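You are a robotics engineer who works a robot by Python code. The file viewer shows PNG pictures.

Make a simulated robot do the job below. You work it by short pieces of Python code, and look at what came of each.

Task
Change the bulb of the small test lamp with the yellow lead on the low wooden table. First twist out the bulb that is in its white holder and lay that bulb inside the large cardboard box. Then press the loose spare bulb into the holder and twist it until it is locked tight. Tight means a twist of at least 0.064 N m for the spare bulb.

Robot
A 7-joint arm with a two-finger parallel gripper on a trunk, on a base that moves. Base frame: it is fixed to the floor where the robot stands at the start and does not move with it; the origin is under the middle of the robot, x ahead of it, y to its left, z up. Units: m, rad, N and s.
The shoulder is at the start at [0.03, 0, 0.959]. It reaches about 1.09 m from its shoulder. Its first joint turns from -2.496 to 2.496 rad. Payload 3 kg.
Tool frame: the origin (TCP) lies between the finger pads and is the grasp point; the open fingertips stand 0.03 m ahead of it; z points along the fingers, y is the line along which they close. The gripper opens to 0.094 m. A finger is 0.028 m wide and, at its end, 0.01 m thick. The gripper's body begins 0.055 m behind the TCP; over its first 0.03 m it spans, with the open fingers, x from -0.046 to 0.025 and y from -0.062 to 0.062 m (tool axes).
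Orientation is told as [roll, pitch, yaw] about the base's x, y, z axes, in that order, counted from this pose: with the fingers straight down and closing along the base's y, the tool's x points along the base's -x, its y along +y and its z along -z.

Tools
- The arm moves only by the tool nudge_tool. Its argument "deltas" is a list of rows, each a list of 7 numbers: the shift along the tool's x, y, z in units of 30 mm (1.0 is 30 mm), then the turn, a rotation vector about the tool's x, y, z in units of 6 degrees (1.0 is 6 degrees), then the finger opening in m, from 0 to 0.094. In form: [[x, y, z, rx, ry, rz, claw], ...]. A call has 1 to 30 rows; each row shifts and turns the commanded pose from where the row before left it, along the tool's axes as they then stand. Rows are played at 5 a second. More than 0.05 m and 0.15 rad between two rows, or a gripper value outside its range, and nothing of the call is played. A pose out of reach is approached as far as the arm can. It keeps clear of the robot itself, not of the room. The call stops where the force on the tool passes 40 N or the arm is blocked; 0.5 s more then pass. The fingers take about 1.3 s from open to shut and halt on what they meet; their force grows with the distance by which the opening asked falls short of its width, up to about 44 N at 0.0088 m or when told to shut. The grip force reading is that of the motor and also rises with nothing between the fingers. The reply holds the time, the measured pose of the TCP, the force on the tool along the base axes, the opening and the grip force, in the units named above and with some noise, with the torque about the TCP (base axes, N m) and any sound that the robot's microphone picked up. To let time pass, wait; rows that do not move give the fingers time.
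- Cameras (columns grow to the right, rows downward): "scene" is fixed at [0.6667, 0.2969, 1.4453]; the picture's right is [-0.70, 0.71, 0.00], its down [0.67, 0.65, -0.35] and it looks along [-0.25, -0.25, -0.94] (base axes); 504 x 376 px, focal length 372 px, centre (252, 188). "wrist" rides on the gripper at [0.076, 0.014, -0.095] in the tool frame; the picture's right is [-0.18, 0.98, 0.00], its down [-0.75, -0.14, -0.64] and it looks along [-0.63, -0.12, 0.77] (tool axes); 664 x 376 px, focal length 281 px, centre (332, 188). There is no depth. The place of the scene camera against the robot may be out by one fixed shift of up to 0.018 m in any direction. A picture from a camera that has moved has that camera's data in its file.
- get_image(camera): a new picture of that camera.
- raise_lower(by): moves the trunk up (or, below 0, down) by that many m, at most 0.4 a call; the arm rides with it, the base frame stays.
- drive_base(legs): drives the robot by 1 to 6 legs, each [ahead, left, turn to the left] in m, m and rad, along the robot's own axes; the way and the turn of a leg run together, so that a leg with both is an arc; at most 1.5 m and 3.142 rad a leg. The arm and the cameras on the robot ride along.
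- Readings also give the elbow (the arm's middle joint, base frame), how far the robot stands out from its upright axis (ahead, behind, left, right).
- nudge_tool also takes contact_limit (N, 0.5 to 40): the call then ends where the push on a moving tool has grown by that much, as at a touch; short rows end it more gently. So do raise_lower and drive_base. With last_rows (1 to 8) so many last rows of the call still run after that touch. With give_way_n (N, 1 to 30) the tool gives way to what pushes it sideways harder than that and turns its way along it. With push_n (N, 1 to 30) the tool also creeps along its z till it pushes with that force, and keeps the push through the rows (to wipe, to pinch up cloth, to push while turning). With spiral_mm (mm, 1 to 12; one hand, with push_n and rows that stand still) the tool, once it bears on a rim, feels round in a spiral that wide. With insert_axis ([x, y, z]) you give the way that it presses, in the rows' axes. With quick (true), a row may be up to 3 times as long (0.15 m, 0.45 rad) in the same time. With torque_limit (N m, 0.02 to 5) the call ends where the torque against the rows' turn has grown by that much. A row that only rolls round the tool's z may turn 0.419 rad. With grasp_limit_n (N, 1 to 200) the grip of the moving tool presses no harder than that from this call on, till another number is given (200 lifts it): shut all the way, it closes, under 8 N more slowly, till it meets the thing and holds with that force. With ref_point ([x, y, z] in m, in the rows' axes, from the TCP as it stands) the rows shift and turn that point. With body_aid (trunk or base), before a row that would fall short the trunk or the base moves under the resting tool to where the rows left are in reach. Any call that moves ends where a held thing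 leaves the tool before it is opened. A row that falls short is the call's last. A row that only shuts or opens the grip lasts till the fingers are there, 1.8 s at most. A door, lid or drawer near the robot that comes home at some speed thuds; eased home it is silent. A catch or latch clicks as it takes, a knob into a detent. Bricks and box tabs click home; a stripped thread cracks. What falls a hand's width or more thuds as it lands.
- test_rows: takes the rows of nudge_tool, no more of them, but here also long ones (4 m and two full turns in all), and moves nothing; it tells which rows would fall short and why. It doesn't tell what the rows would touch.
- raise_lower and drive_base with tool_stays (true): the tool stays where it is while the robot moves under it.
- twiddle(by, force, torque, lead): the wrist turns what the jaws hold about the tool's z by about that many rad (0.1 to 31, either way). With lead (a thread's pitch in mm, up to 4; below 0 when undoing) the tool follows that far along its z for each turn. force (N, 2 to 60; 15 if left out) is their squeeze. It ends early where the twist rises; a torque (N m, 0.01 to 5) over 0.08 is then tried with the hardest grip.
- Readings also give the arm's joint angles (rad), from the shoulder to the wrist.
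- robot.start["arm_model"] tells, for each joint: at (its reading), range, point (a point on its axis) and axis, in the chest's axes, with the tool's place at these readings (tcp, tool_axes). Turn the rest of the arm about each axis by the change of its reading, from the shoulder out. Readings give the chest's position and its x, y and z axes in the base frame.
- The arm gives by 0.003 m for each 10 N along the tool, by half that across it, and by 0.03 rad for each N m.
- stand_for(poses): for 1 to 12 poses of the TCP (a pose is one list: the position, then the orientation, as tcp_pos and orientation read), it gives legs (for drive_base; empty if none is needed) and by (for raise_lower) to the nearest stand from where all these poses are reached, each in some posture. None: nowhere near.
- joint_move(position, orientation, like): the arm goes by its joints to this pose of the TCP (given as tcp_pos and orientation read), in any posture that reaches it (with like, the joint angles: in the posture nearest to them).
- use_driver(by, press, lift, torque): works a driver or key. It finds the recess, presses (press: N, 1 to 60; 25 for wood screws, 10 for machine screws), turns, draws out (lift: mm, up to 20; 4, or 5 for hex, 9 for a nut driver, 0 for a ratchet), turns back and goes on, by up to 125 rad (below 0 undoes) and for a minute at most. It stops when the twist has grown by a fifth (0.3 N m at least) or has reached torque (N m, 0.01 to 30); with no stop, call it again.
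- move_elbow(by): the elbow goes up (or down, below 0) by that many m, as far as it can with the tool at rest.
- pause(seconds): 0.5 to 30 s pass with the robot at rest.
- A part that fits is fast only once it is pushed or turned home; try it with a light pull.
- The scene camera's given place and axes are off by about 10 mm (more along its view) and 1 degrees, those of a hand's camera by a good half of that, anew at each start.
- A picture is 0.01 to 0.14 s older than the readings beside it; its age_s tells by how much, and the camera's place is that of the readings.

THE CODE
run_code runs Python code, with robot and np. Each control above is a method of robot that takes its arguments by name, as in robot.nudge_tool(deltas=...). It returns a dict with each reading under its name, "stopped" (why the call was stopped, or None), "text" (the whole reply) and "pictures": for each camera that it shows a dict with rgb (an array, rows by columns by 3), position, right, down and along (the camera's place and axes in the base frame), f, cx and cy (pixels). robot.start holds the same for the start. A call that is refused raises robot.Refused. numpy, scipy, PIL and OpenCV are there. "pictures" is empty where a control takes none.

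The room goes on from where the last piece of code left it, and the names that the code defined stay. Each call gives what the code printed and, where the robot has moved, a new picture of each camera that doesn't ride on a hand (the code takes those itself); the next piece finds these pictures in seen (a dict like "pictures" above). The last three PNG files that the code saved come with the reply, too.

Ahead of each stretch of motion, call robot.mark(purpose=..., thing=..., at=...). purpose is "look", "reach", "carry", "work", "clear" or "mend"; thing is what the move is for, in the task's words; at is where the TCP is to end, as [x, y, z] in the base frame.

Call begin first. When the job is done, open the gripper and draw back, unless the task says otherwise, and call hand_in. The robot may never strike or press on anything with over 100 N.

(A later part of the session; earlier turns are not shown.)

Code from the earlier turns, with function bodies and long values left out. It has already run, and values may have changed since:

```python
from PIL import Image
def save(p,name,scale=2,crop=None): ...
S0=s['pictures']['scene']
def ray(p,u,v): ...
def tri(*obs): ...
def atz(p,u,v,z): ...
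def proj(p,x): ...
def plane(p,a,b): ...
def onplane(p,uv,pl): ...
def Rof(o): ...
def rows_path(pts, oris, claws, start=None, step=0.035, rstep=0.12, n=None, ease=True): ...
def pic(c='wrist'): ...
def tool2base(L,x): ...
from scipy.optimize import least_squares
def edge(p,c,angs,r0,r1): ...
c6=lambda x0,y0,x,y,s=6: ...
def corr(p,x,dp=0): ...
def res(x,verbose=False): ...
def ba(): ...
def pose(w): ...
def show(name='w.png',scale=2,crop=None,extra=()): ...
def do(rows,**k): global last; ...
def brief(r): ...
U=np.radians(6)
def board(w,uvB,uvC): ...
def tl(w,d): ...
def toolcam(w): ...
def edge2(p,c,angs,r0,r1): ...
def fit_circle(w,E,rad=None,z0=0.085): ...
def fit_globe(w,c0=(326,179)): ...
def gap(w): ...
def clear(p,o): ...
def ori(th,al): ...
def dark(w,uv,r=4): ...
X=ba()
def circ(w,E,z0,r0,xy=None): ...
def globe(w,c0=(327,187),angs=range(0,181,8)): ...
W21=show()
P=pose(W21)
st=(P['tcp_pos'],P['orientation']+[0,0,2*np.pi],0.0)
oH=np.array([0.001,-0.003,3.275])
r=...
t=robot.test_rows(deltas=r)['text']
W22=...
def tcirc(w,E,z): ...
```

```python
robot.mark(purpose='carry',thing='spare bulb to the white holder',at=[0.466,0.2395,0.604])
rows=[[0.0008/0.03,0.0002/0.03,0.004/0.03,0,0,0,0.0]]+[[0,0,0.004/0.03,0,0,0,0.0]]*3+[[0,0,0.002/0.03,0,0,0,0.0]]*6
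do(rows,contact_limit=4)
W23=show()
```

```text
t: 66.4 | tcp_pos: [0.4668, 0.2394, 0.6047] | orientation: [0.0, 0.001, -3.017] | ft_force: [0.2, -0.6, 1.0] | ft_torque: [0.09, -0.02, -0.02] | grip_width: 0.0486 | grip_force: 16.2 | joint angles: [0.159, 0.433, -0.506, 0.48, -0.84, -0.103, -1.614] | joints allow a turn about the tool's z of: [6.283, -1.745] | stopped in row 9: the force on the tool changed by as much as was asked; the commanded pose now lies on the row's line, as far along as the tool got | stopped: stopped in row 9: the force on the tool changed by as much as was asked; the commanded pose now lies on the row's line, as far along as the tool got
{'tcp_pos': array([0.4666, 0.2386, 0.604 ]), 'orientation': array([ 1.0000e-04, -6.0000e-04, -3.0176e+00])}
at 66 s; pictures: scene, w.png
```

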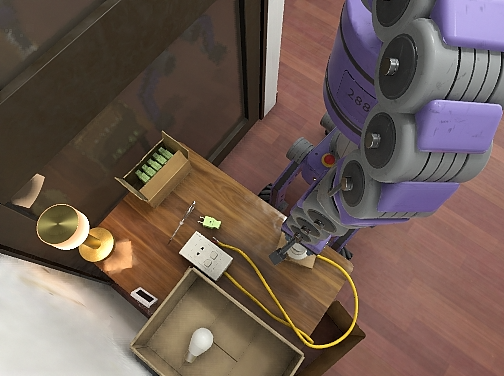

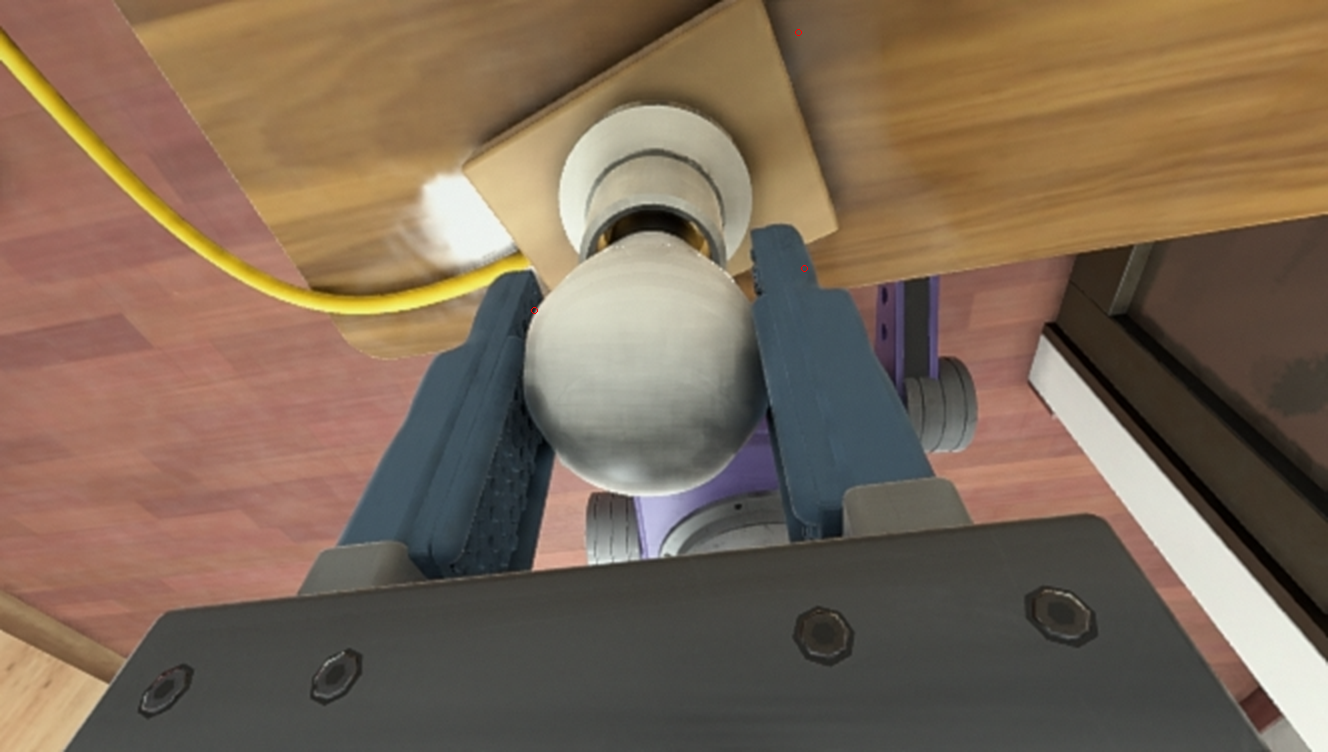

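```python
def rimz(w):
    # holder flange depth along the tool axis, taking it as coaxial with the bulb
    c=toolcam(w);E=edge2(w,(328,99),list(range(-215,20,4)),41,56)
    f=lambda x:[(np.linalg.norm((lambda o,d:o+d*(x[2]-o[2])/d[2])(*ray(c,*uv))[:2]-x[:2])-0.0303)*1500 for uv in E]+[(x[0]+0.0013)/0.0001]
    x=least_squares(f,[0,0,0.085],x_scale=0.001,loss='soft_l1',f_scale=0.5).x.round(4);print('flange',x,'globe',globe(w,c0=(324,187),angs=range(40,200,6))[0])
rimz(W23)
robot.mark(purpose='work',thing='spare bulb in the white holder',at=[0.4666,0.2386,0.599])
rows=[[0,0,0,0,0,0,0.0]]*3+[[0,0,0,0,0,a/U,0.0] for a in [0.08,0.15]+[0.2]*13+[0.1]]
do(rows,push_n=6,torque_limit=0.12)
W24=show();rimz(W24)
```

```text
flange [-0.001  -0.0002  0.085 ] globe [-0.0015 -0.0006  0.0039]
t: 70.5 | tcp_pos: [0.4663, 0.2386, 0.6026] | orientation: [-0.003, 0.004, 0.339] | ft_force: [-0.6, 0.4, 7.1] | ft_torque: [0.0, 0.01, 0.03] | grip_width: 0.0486 | grip_force: 16.0 | joint angles: [-0.258, 0.449, 0.117, 0.503, 0.246, -0.073, -0.552] | joints allow a turn about the tool's z of: [4.887, -4.538] | stopped: None
{'tcp_pos': array([0.4661, 0.2386, 0.6017]), 'orientation': array([-0.0022,  0.0041,  0.3396])}
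flange [-0.0012 -0.0001  0.083 ] globe [-0.0024 -0.001   0.0046]
at 71 s; pictures: scene, w.png
```

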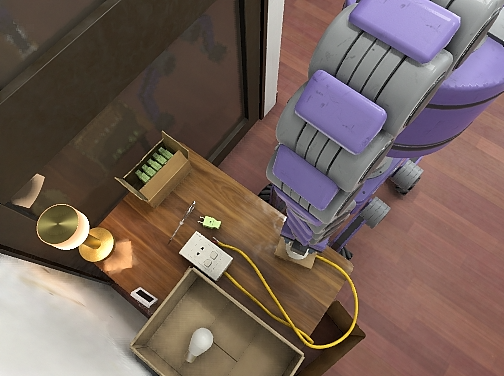

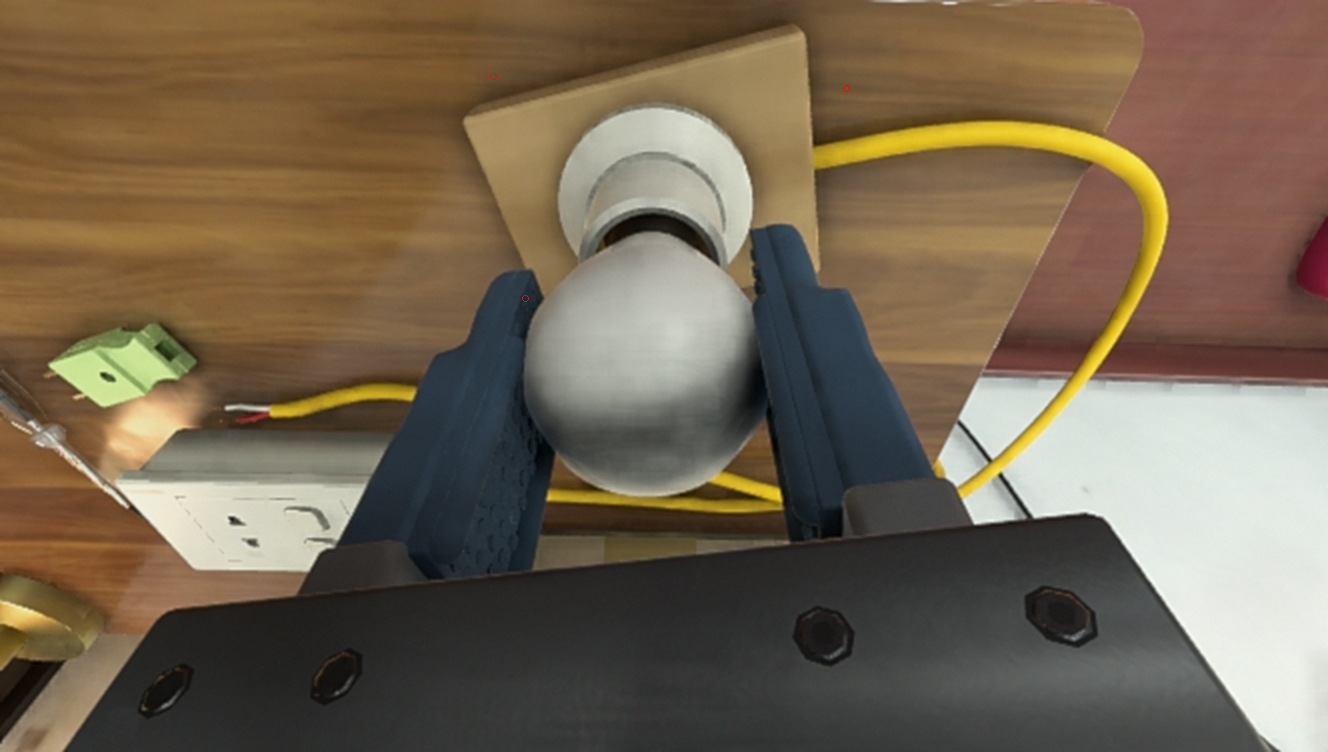

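```python
def board(w,uvB,uvC):
    c=corr(w,X);B=atz(c,*uvB,0.512);C=atz(c,*uvC,0.512);d=C-B
    print(B,C,'len',np.linalg.norm(d).round(4),'angle deg',np.degrees(np.arctan2(-d[0],d[1])).round(1))
board(W24,(231.5,60.5),(403,17))
rows=[[0,0,0,0,0,a/U,0.0] for a in [0.1]+[0.22]*17+[0.1]]
do(rows,push_n=6,torque_limit=0.12)
W25=show();rimz(W25)
```

```text
[0.4507 0.1787 0.512 ] [0.4144 0.2719 0.512 ] len 0.1 angle deg 21.3
t: 74.7 | tcp_pos: [0.4662, 0.2377, 0.6009] | orientation: [-0.003, -0.002, 2.685] | ft_force: [-1.1, 0.5, 3.3] | ft_torque: [0.06, -0.04, -0.04] | grip_width: 0.0486 | grip_force: 15.8 | joint angles: [-0.665, 0.429, 0.649, 0.454, 1.035, -0.105, 1.965] | joints allow a turn about the tool's z of: [1.047, -6.283] | stopped: None
{'tcp_pos': array([0.4664, 0.2394, 0.6011]), 'orientation': array([-2.8000e-03, -9.0000e-04,  2.6833e+00])}
flange [-0.001  -0.0003  0.0812] globe [-0.0007 -0.0002  0.0033]
at 75 s; pictures: scene, w.png
```

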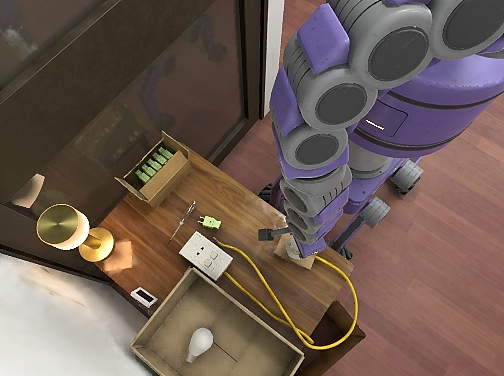

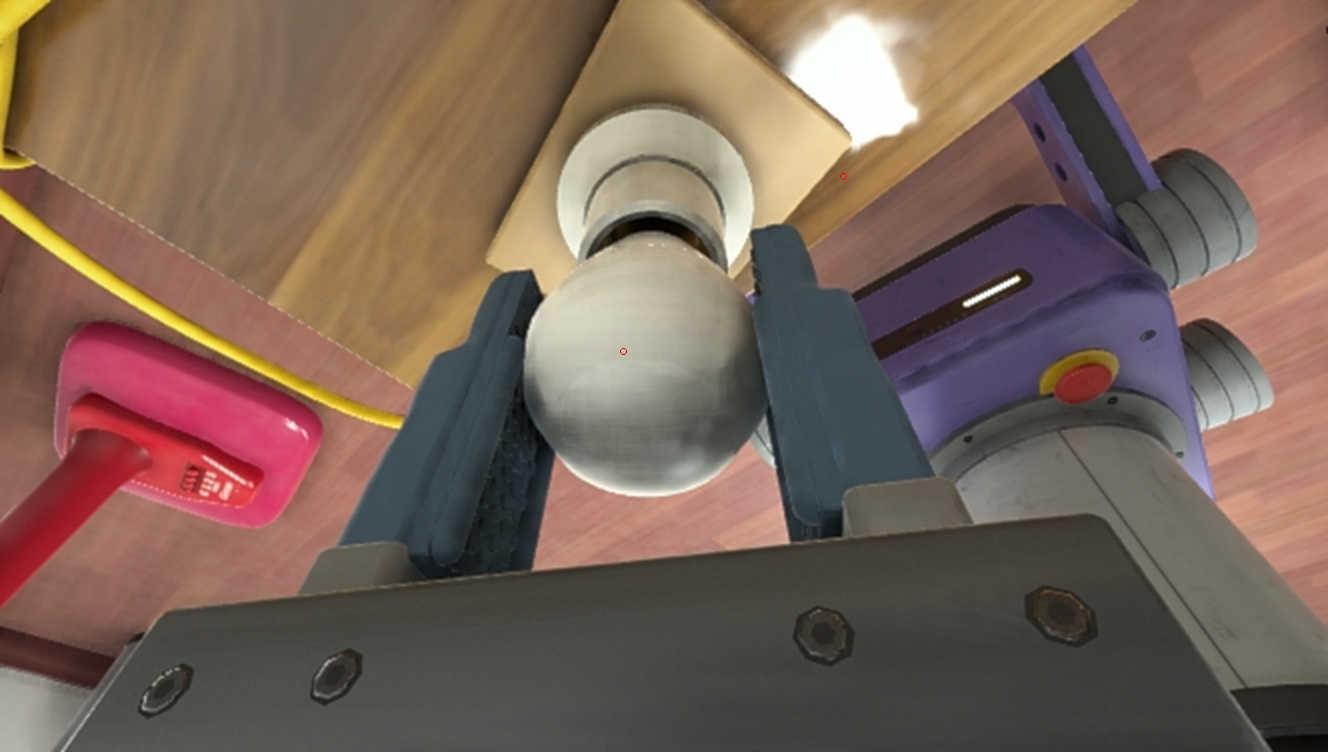

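```python
back=[0.15,0.3]+[0.4]*8+[0.3,0.15]
rows=[[0,0,-0.001/0.03,0,0,0,0.0],[0,0,0,0,0,0,0.064]]+[[0,0,0,0,0,-a/U,0.064] for a in back]
do(rows)
W26=show();rimz(W26);print(globe(W26,c0=(324,187)))
```

```text
t: 78.2 | tcp_pos: [0.466, 0.2369, 0.5985] | orientation: [0.0, 0.002, 0.501] | ft_force: [0.9, -0.1, 0.1] | ft_torque: [0.02, -0.01, 0.02] | grip_width: 0.0636 | grip_force: 0.1 | joint angles: [0.035, 0.445, -0.33, 0.494, -0.597, -0.086, 0.689] | joints allow a turn about the tool's z of: [5.061, -4.363] | stopped: None
{'tcp_pos': array([0.4654, 0.2375, 0.5992]), 'orientation': array([-0.0006,  0.0062,  0.5015])}
flange [-0.0017  0.0008  0.078 ] globe [-0.0021  0.0001  0.0025]
(array([-0.0024,  0.0002,  0.0027]), 16, array([ 0.7, -0.1, -0.8, -0.5,  0.3,  0.4,  0.2, -0.4, -0. , -0.1,  0.1,
        0.2, -0.2,  0.1,  0.3, -0.4]))
at 78 s; pictures: scene, w.png
```

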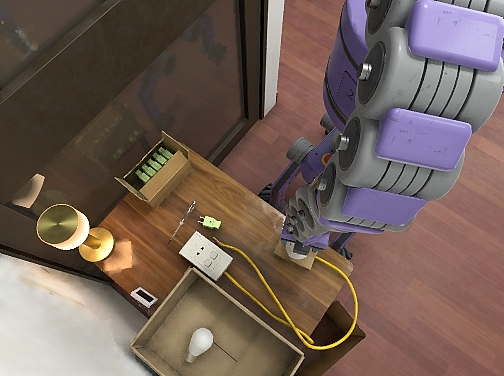

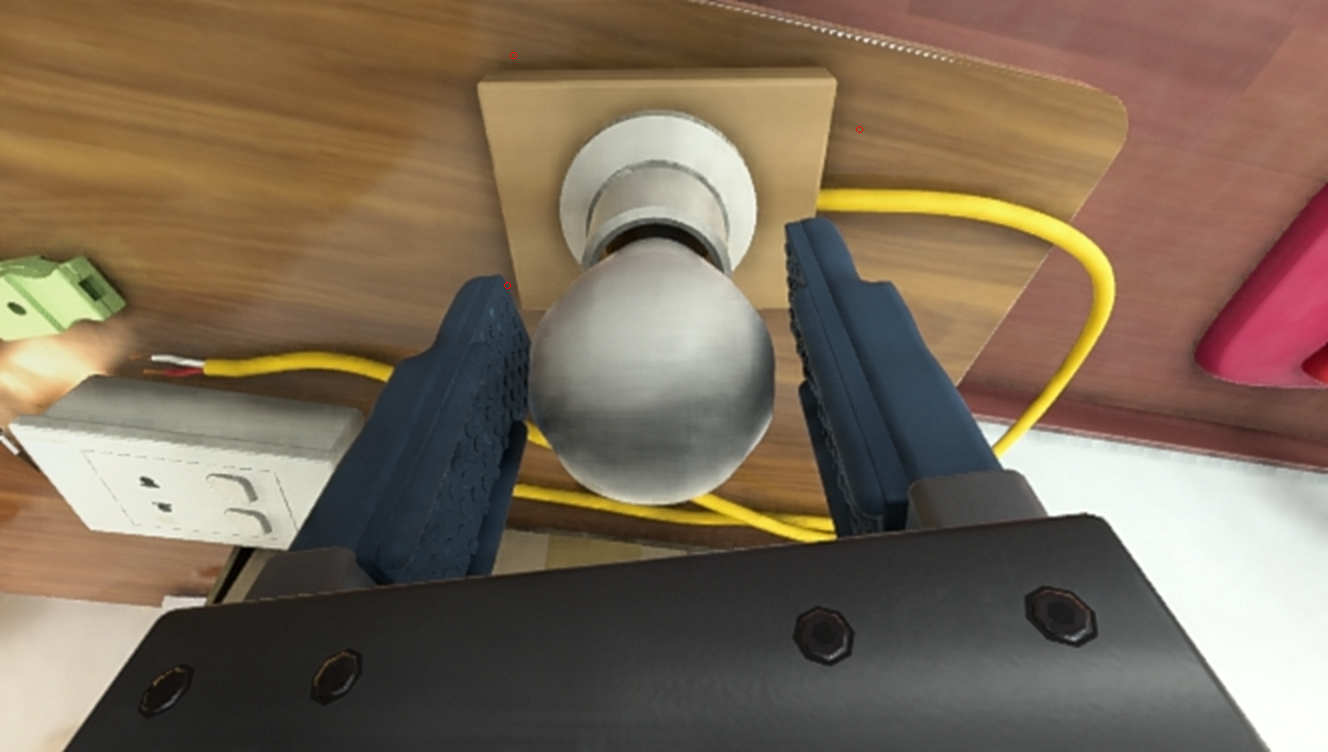

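```python
board(W26,(239,42),(418.5,39.5))
robot.mark(purpose='work',thing='spare bulb in the white holder',at=[0.466,0.2386,0.598])
do([[-0.0012/0.03,0.0007/0.03,0,0,0,0,0.057],[0,0,0,0,0,0,0.0]],grasp_limit_n=18)
rows=[[0,0,0,0,0,0,0.0]]*2+[[0,0,0,0,0,a/U,0.0] for a in [0.1]+[0.2]*7+[0.15,0.1,0.08]+[0.06]*8]
do(rows,push_n=6,torque_limit=0.1)
W27=show();rimz(W27)
```

```text
[0.4474 0.1798 0.512 ] [0.4157 0.2746 0.512 ] len 0.1 angle deg 18.5
t: 79.4 | tcp_pos: [0.4671, 0.2381, 0.5991] | orientation: [0.0, 0.005, 0.495] | ft_force: [-0.3, 2.1, 1.5] | ft_torque: [0.04, 0.0, -0.02] | grip_width: 0.0492 | grip_force: 16.7 | joint angles: [0.028, 0.445, -0.321, 0.492, -0.602, -0.084, 0.691] | joints allow a turn about the tool's z of: [5.061, -4.538] | stopped: None
t: 83.9 | tcp_pos: [0.4676, 0.2387, 0.5971] | orientation: [-0.002, -0.001, -1.809] | ft_force: [-2.4, 0.8, 7.5] | ft_torque: [0.07, 0.01, 0.06] | grip_width: 0.0492 | grip_force: 16.1 | joint angles: [-0.305, 0.45, 0.19, 0.497, 0.361, -0.077, 1.391] | joints allow a turn about the tool's z of: [2.793, -6.283] | stopped: None
{'tcp_pos': array([0.4679, 0.2386, 0.5981]), 'orientation': array([-1.5000e-03, -3.0000e-04, -1.8093e+00])}
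flange [ 0.0003 -0.0002  0.0783] globe [0.0008 0.     0.0019]
at 84 s; pictures: scene, w.png
```

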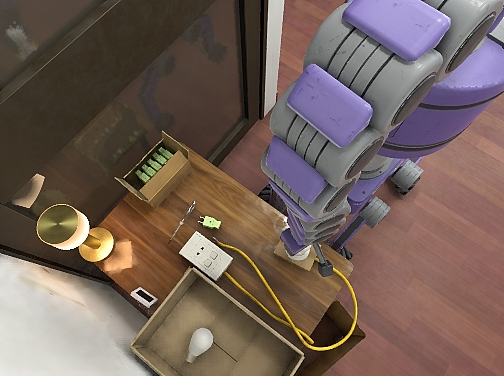

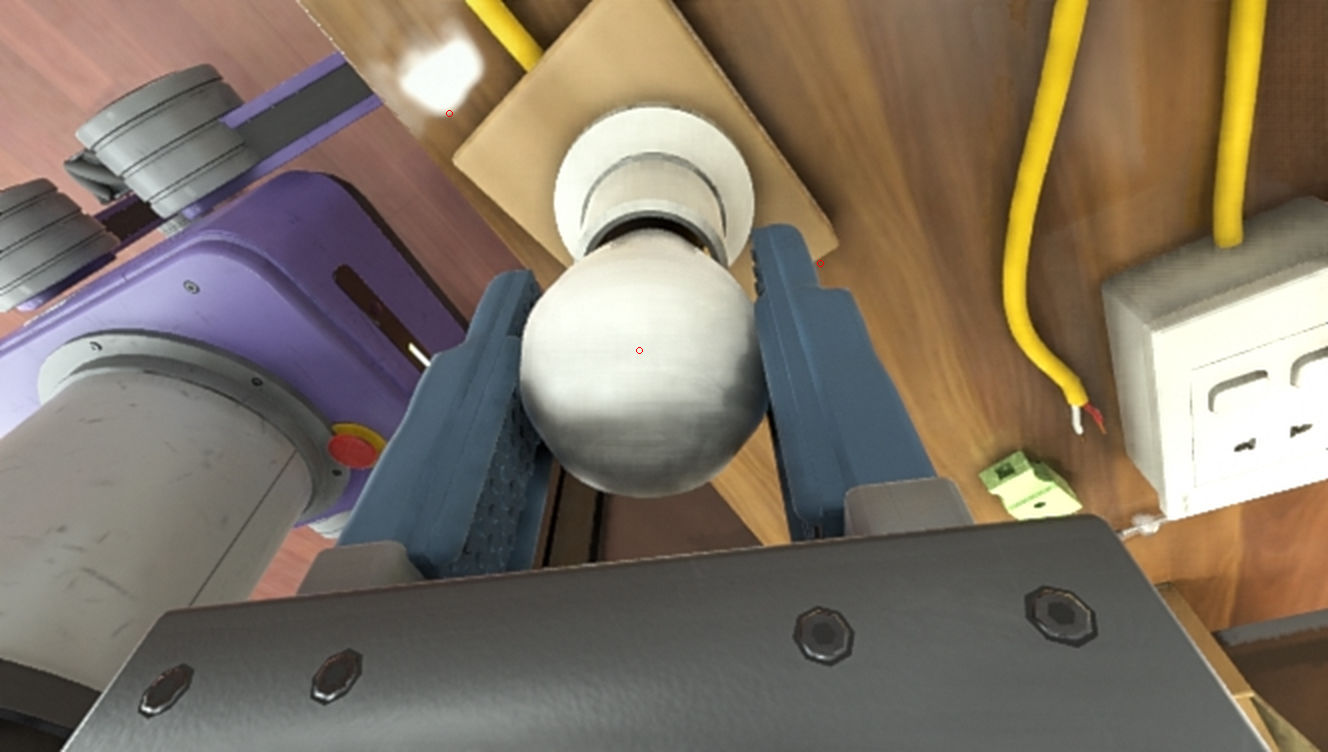

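```python
def diag(w,C,A):
    c=corr(w,X);C=atz(c,*C,0.512);A=atz(c,*A,0.512);print(C,A,'board turn deg',round(np.degrees(np.arctan2(A[0]-C[0],C[1]-A[1]))-42.9,1))
diag(W27,(226,80.5),(419,123))
do([[0,0,0,0,0,0.04/U,0.0]]*6,push_n=6,torque_limit=0.1)
W28=show()
```

```text
[0.4176 0.2763 0.512 ] [0.5167 0.2002 0.512 ] board turn deg 9.6
t: 85.7 | tcp_pos: [0.4675, 0.2387, 0.597] | orientation: [-0.001, 0.003, -2.045] | ft_force: [0.1, 0.6, 7.1] | ft_torque: [0.05, -0.02, 0.13] | grip_width: 0.0492 | grip_force: 16.1 | joint angles: [-0.344, 0.449, 0.248, 0.496, 0.452, -0.08, 1.461] | joints allow a turn about the tool's z of: [2.618, -6.283] | stopped: None
{'tcp_pos': array([0.4681, 0.2396, 0.5978]), 'orientation': array([-1.5000e-03,  1.5000e-03, -2.0458e+00])}
at 86 s; pictures: scene, w.png
```

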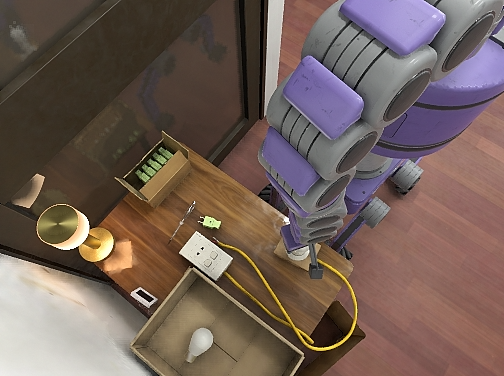

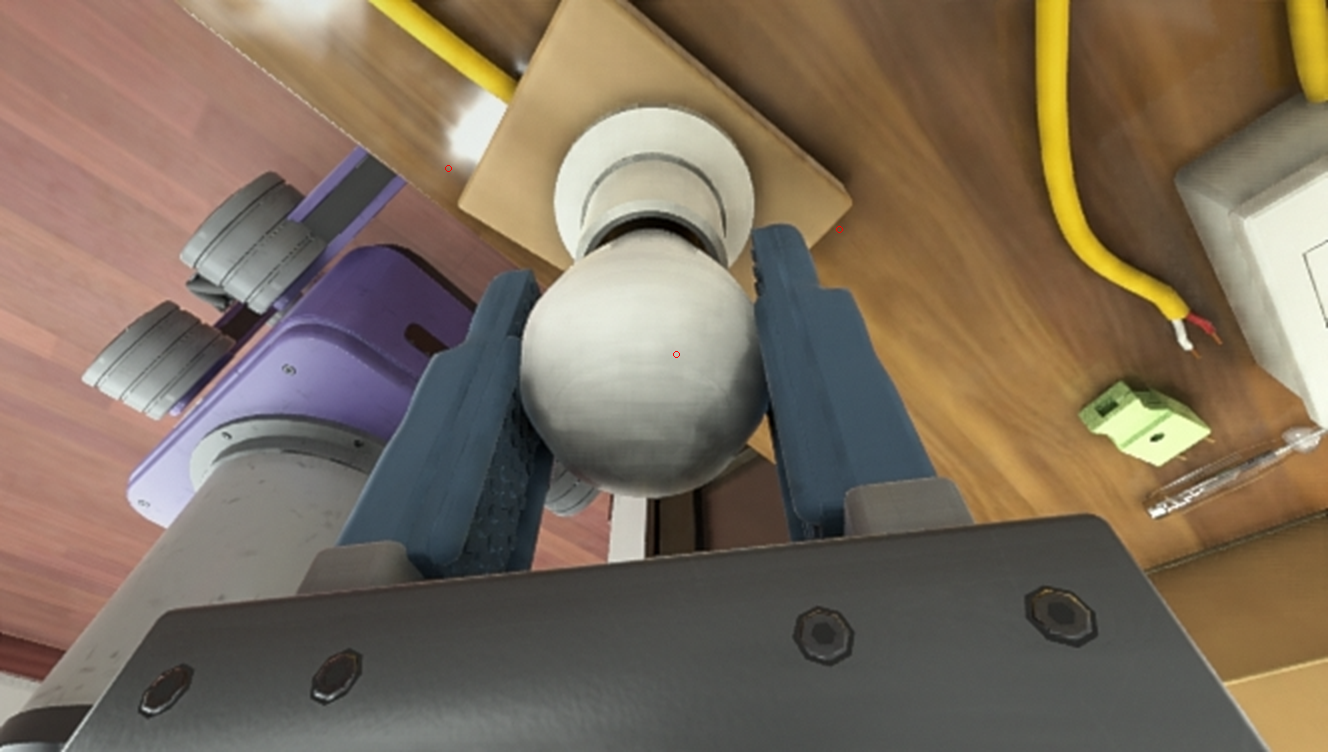

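```python
diag(W28,(229,104),(426.5,102))
T=[]
for i in range(4):
    last=robot.pause(seconds=0.5);T.append(last['ft_torque'][2])
print(T,np.mean(T));brief(last)
```

```text
[0.4178 0.2777 0.512 ] [0.5171 0.2015 0.512 ] board turn deg 9.6
[0.12, 0.07, 0.05, 0.06] 0.075
t: 87.8 | tcp_pos: [0.4675, 0.2387, 0.597] | orientation: [-0.001, 0.003, -2.047] | ft_force: [0.1, 0.4, 6.8] | mean force: [0.07, 0.75, 6.75] | ft_torque: [0.02, -0.07, 0.06] | grip_width: 0.0492 | grip_force: 16.2 | joint angles: [-0.344, 0.449, 0.25, 0.496, 0.454, -0.08, 1.463] | stopped: None
at 88 s; pictures: scene
```

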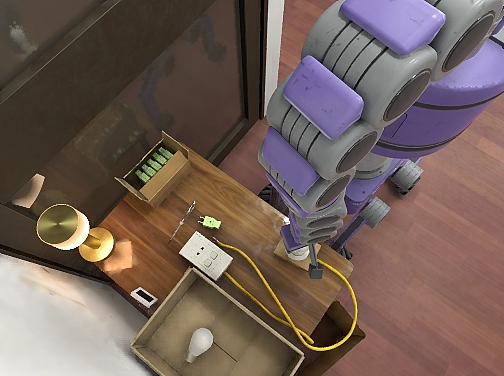

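```python
do([[0,0,0,0,0,0.04/U,0.0]]*5,push_n=6,torque_limit=0.16)
W29=show()
```

```text
t: 89.0 | tcp_pos: [0.4662, 0.2396, 0.5979] | orientation: [-0.001, 0.001, -2.245] | ft_force: [-0.8, 0.3, 3.4] | ft_torque: [0.03, 0.0, 0.1] | grip_width: 0.0492 | grip_force: 15.8 | joint angles: [-0.38, 0.447, 0.3, 0.494, 0.529, -0.084, 1.524] | joints allow a turn about the tool's z of: [2.269, -6.283] | stopped: None
{'tcp_pos': array([0.467 , 0.2399, 0.5983]), 'orientation': array([-1.400e-03,  2.500e-03, -2.246e+00])}
at 89 s; pictures: scene, w.png
```

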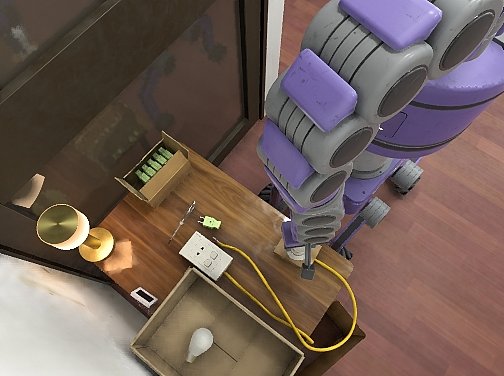

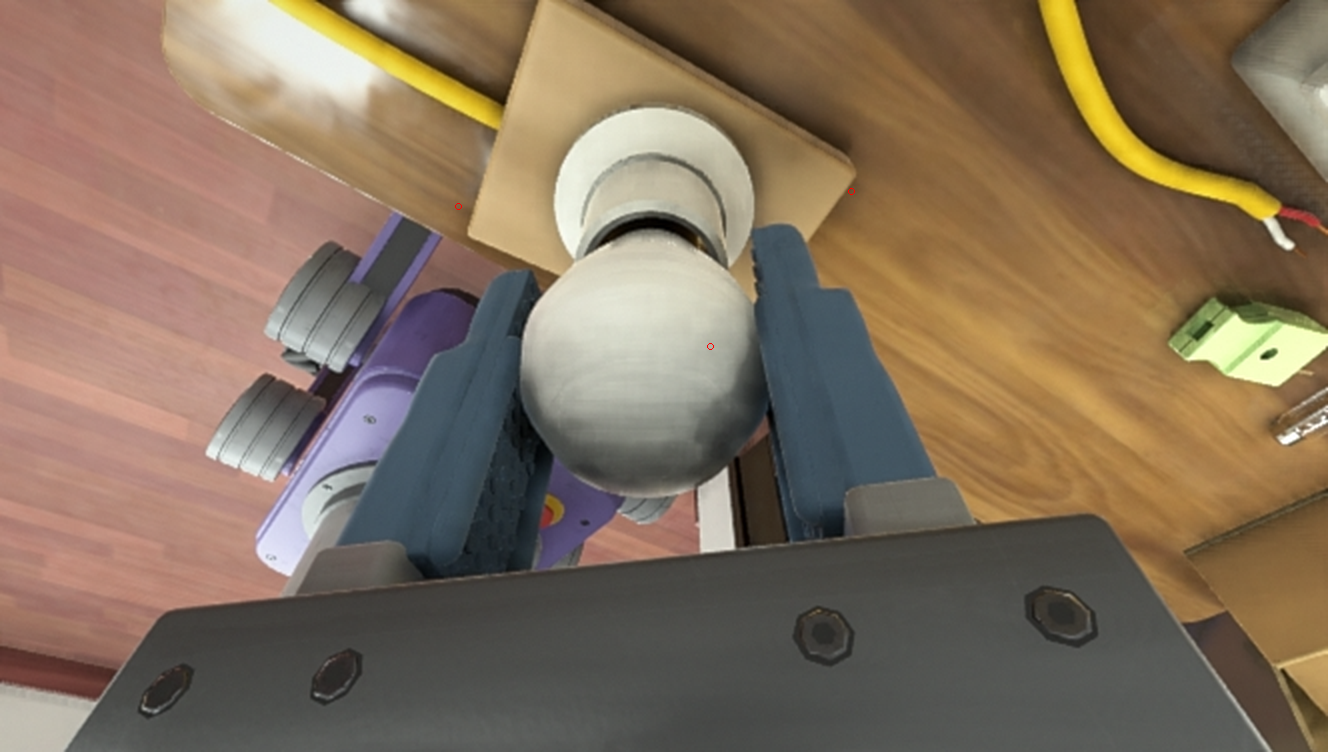

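```python
diag(W29,(233.7,117.7),(428,86.5))
do([[0,0,0,0,0,0,0.0]]*2+[[0,0,0,0,0,0.025/U,0.0]]*5,push_n=11,torque_limit=0.1)
W30=show();rimz(W30)
```

```text
[0.4183 0.2805 0.512 ] [0.5141 0.1998 0.512 ] board turn deg 7.0
t: 91.5 | tcp_pos: [0.4662, 0.2398, 0.5977] | orientation: [0.006, 0.002, -2.332] | ft_force: [-0.4, 1.1, 1.0] | ft_torque: [-0.04, -0.05, 0.01] | grip_width: 0.049 | grip_force: 14.6 | joint angles: [-0.4, 0.447, 0.325, 0.494, 0.562, -0.087, 1.55] | joints allow a turn about the tool's z of: [2.269, -6.283] | stopped in row 6: the torque grew by the amount asked; the commanded pose is now the measured one | stopped: stopped in row 6: the torque grew by the amount asked; the commanded pose is now the measured one
{'tcp_pos': array([0.4682, 0.2402, 0.5971]), 'orientation': array([ 0.005 ,  0.003 , -2.3311])}
flange [-0.0003 -0.0008  0.0782] globe [ 0.0003 -0.      0.0017]
at 91 s; pictures: scene, w.png
```

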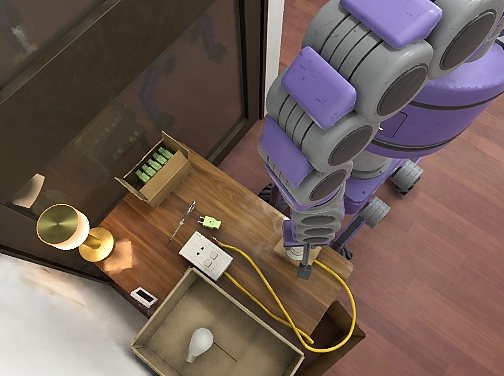

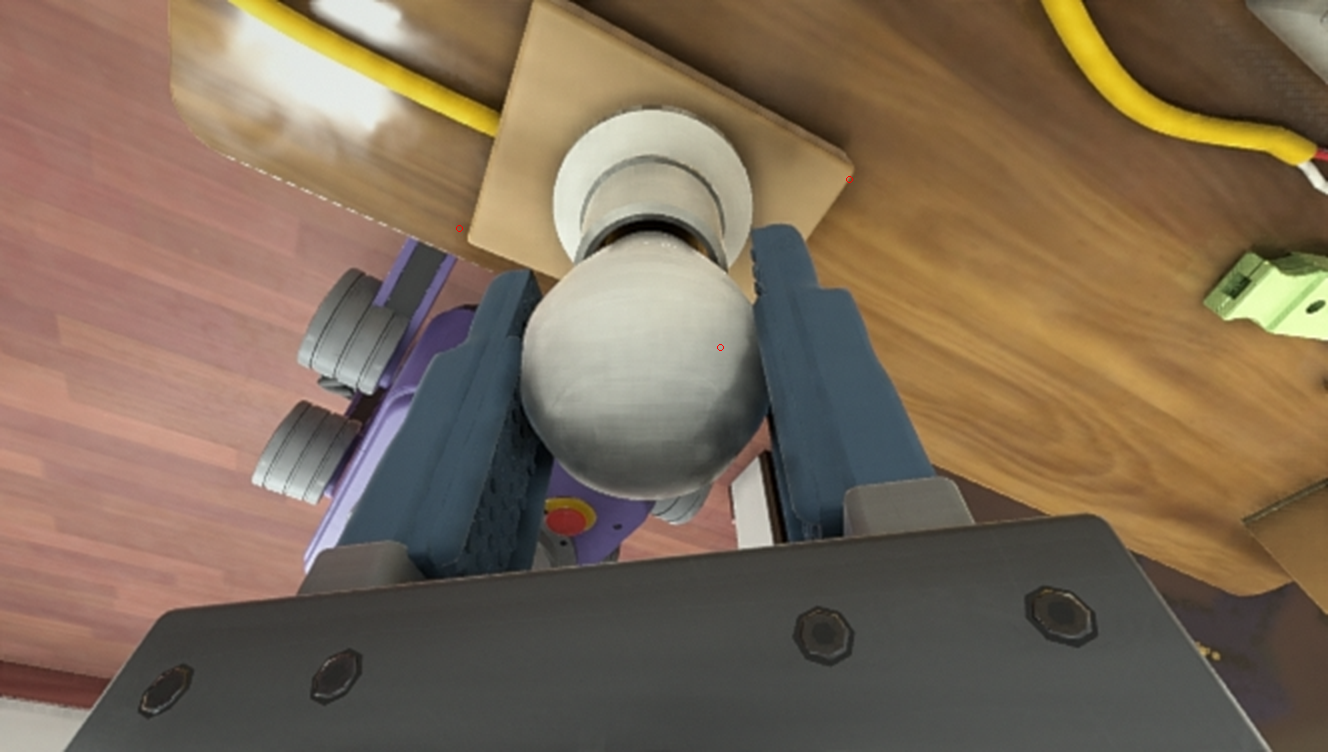

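```python
diag(W30,(233.3,120.7),(427.5,86))
P=pose(W30);st=(P['tcp_pos'],P['orientation'],0.075)
end=[0.42,0.16,0.78]
r=rows_path([st[0]+[0,0,0.075],end],[st[1],st[1]],[0.085,0.094],start=st,step=0.03)
t=robot.test_rows(deltas=r)['text'];print(t)
robot.mark(purpose='clear',thing='spare bulb in the white holder',at=end)
do([[0,0,0,0,0,0,0.075]]+r)
W31=show();S1=pic('scene')
im=Image.new('RGB',(1500,780))
for i,p in enumerate((S0,S1)): im.paste(Image.fromarray(p['rgb'].astype(np.uint8)).crop((30,20,380,376)).resize((750,763),Image.LANCZOS),(i*750,0))
im.save('s.png')
```

```text
[0.4224 0.2837 0.512 ] [0.5123 0.1967 0.512 ] board turn deg 3.0
every row is in reach
t: 95.4 | tcp_pos: [0.4194, 0.1589, 0.7798] | orientation: [0.003, 0.001, -2.331] | ft_force: [0.7, 0.3, -0.3] | ft_torque: [-0.03, 0.0, 0.02] | grip_width: 0.093 | grip_force: 0.0 | joint angles: [0.04, 0.25, 0.099, 0.637, 0.707, -0.075, 1.461] | joints allow a turn about the tool's z of: [2.269, -6.283] | stopped: None
{'tcp_pos': array([0.4191, 0.1599, 0.7777]), 'orientation': array([ 1.000e-03, -7.000e-04, -2.333e+00])}
at 95 s; pictures: scene, w.png, s.png
```

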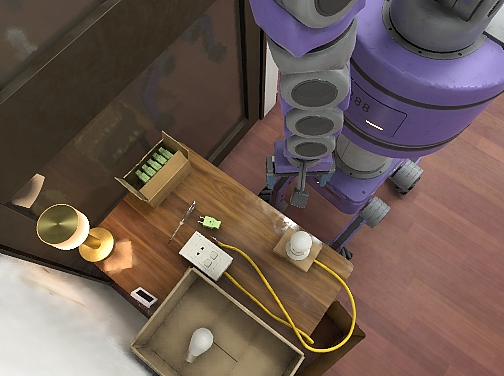

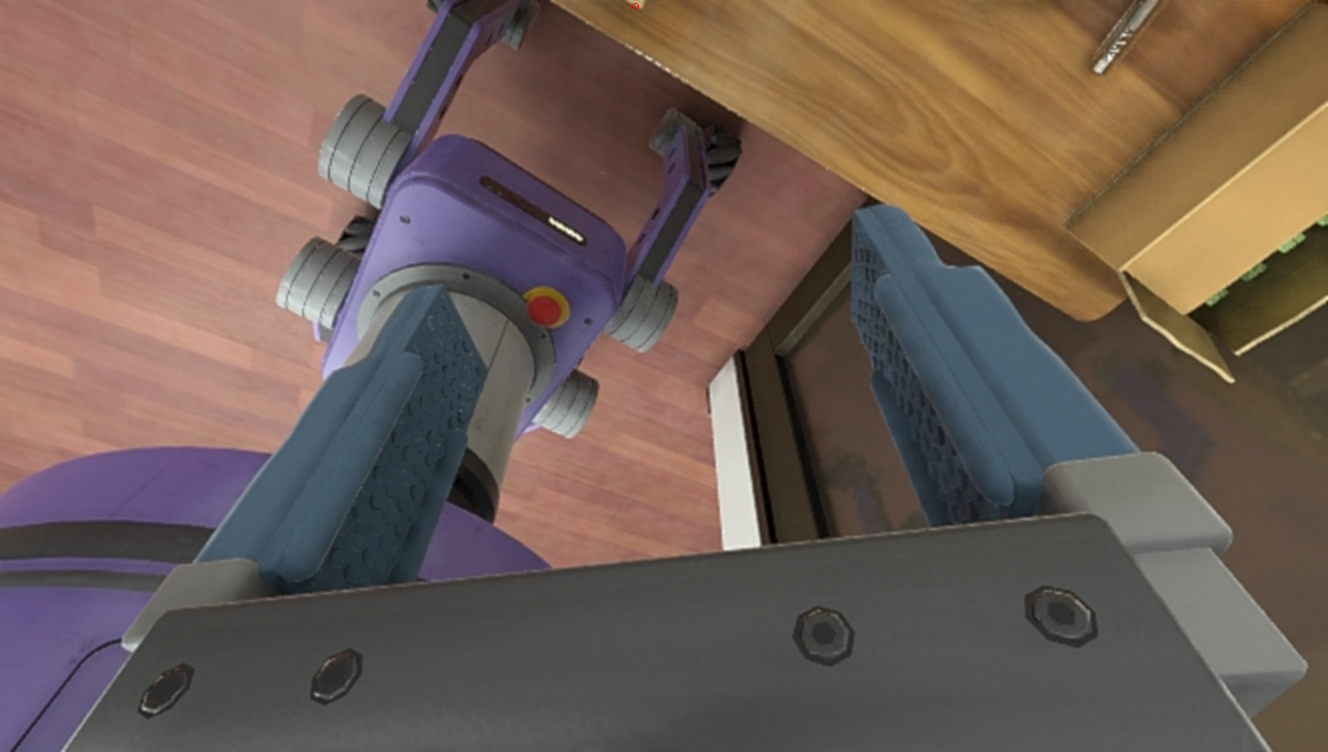

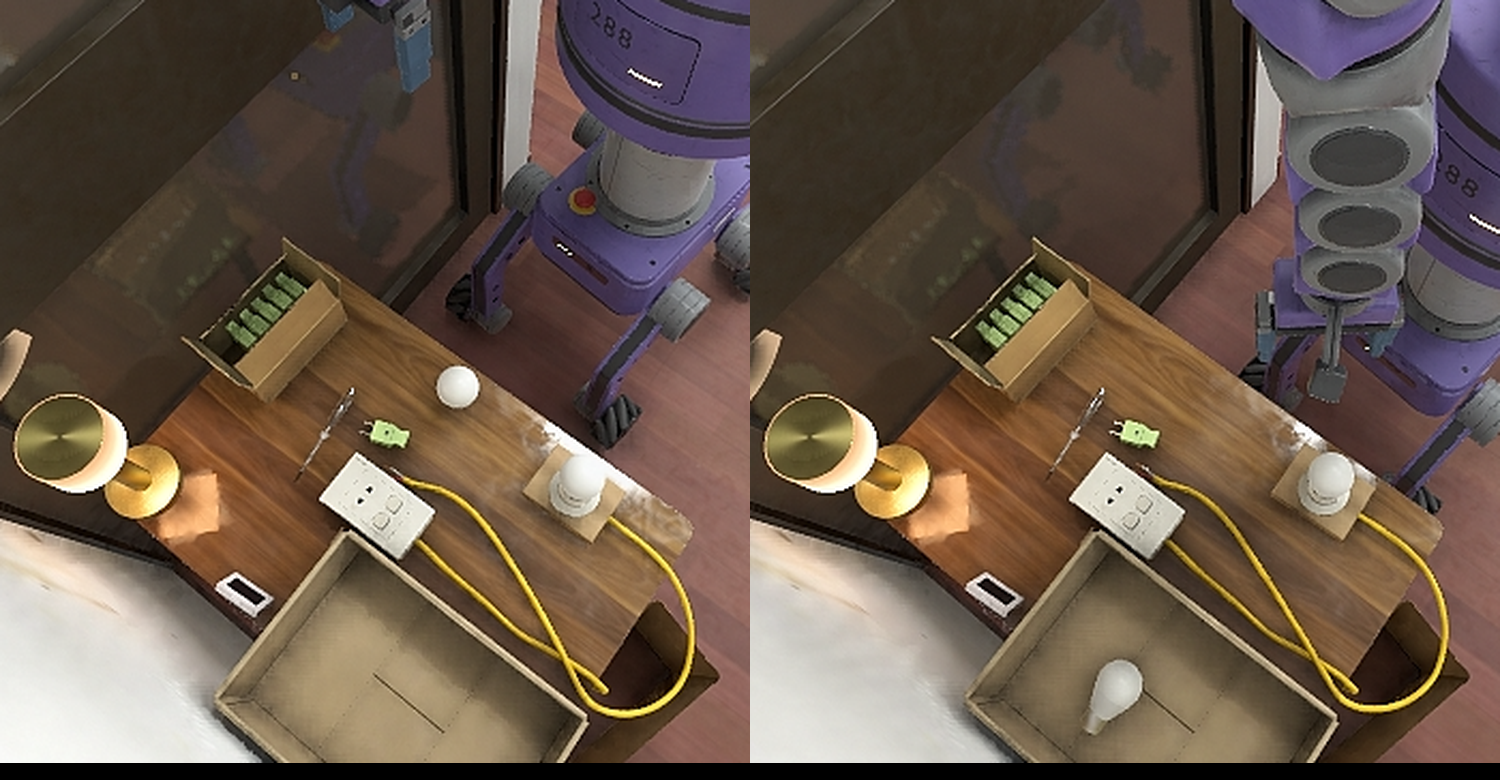

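Request:
hand_in()

```text
Handed in.
```

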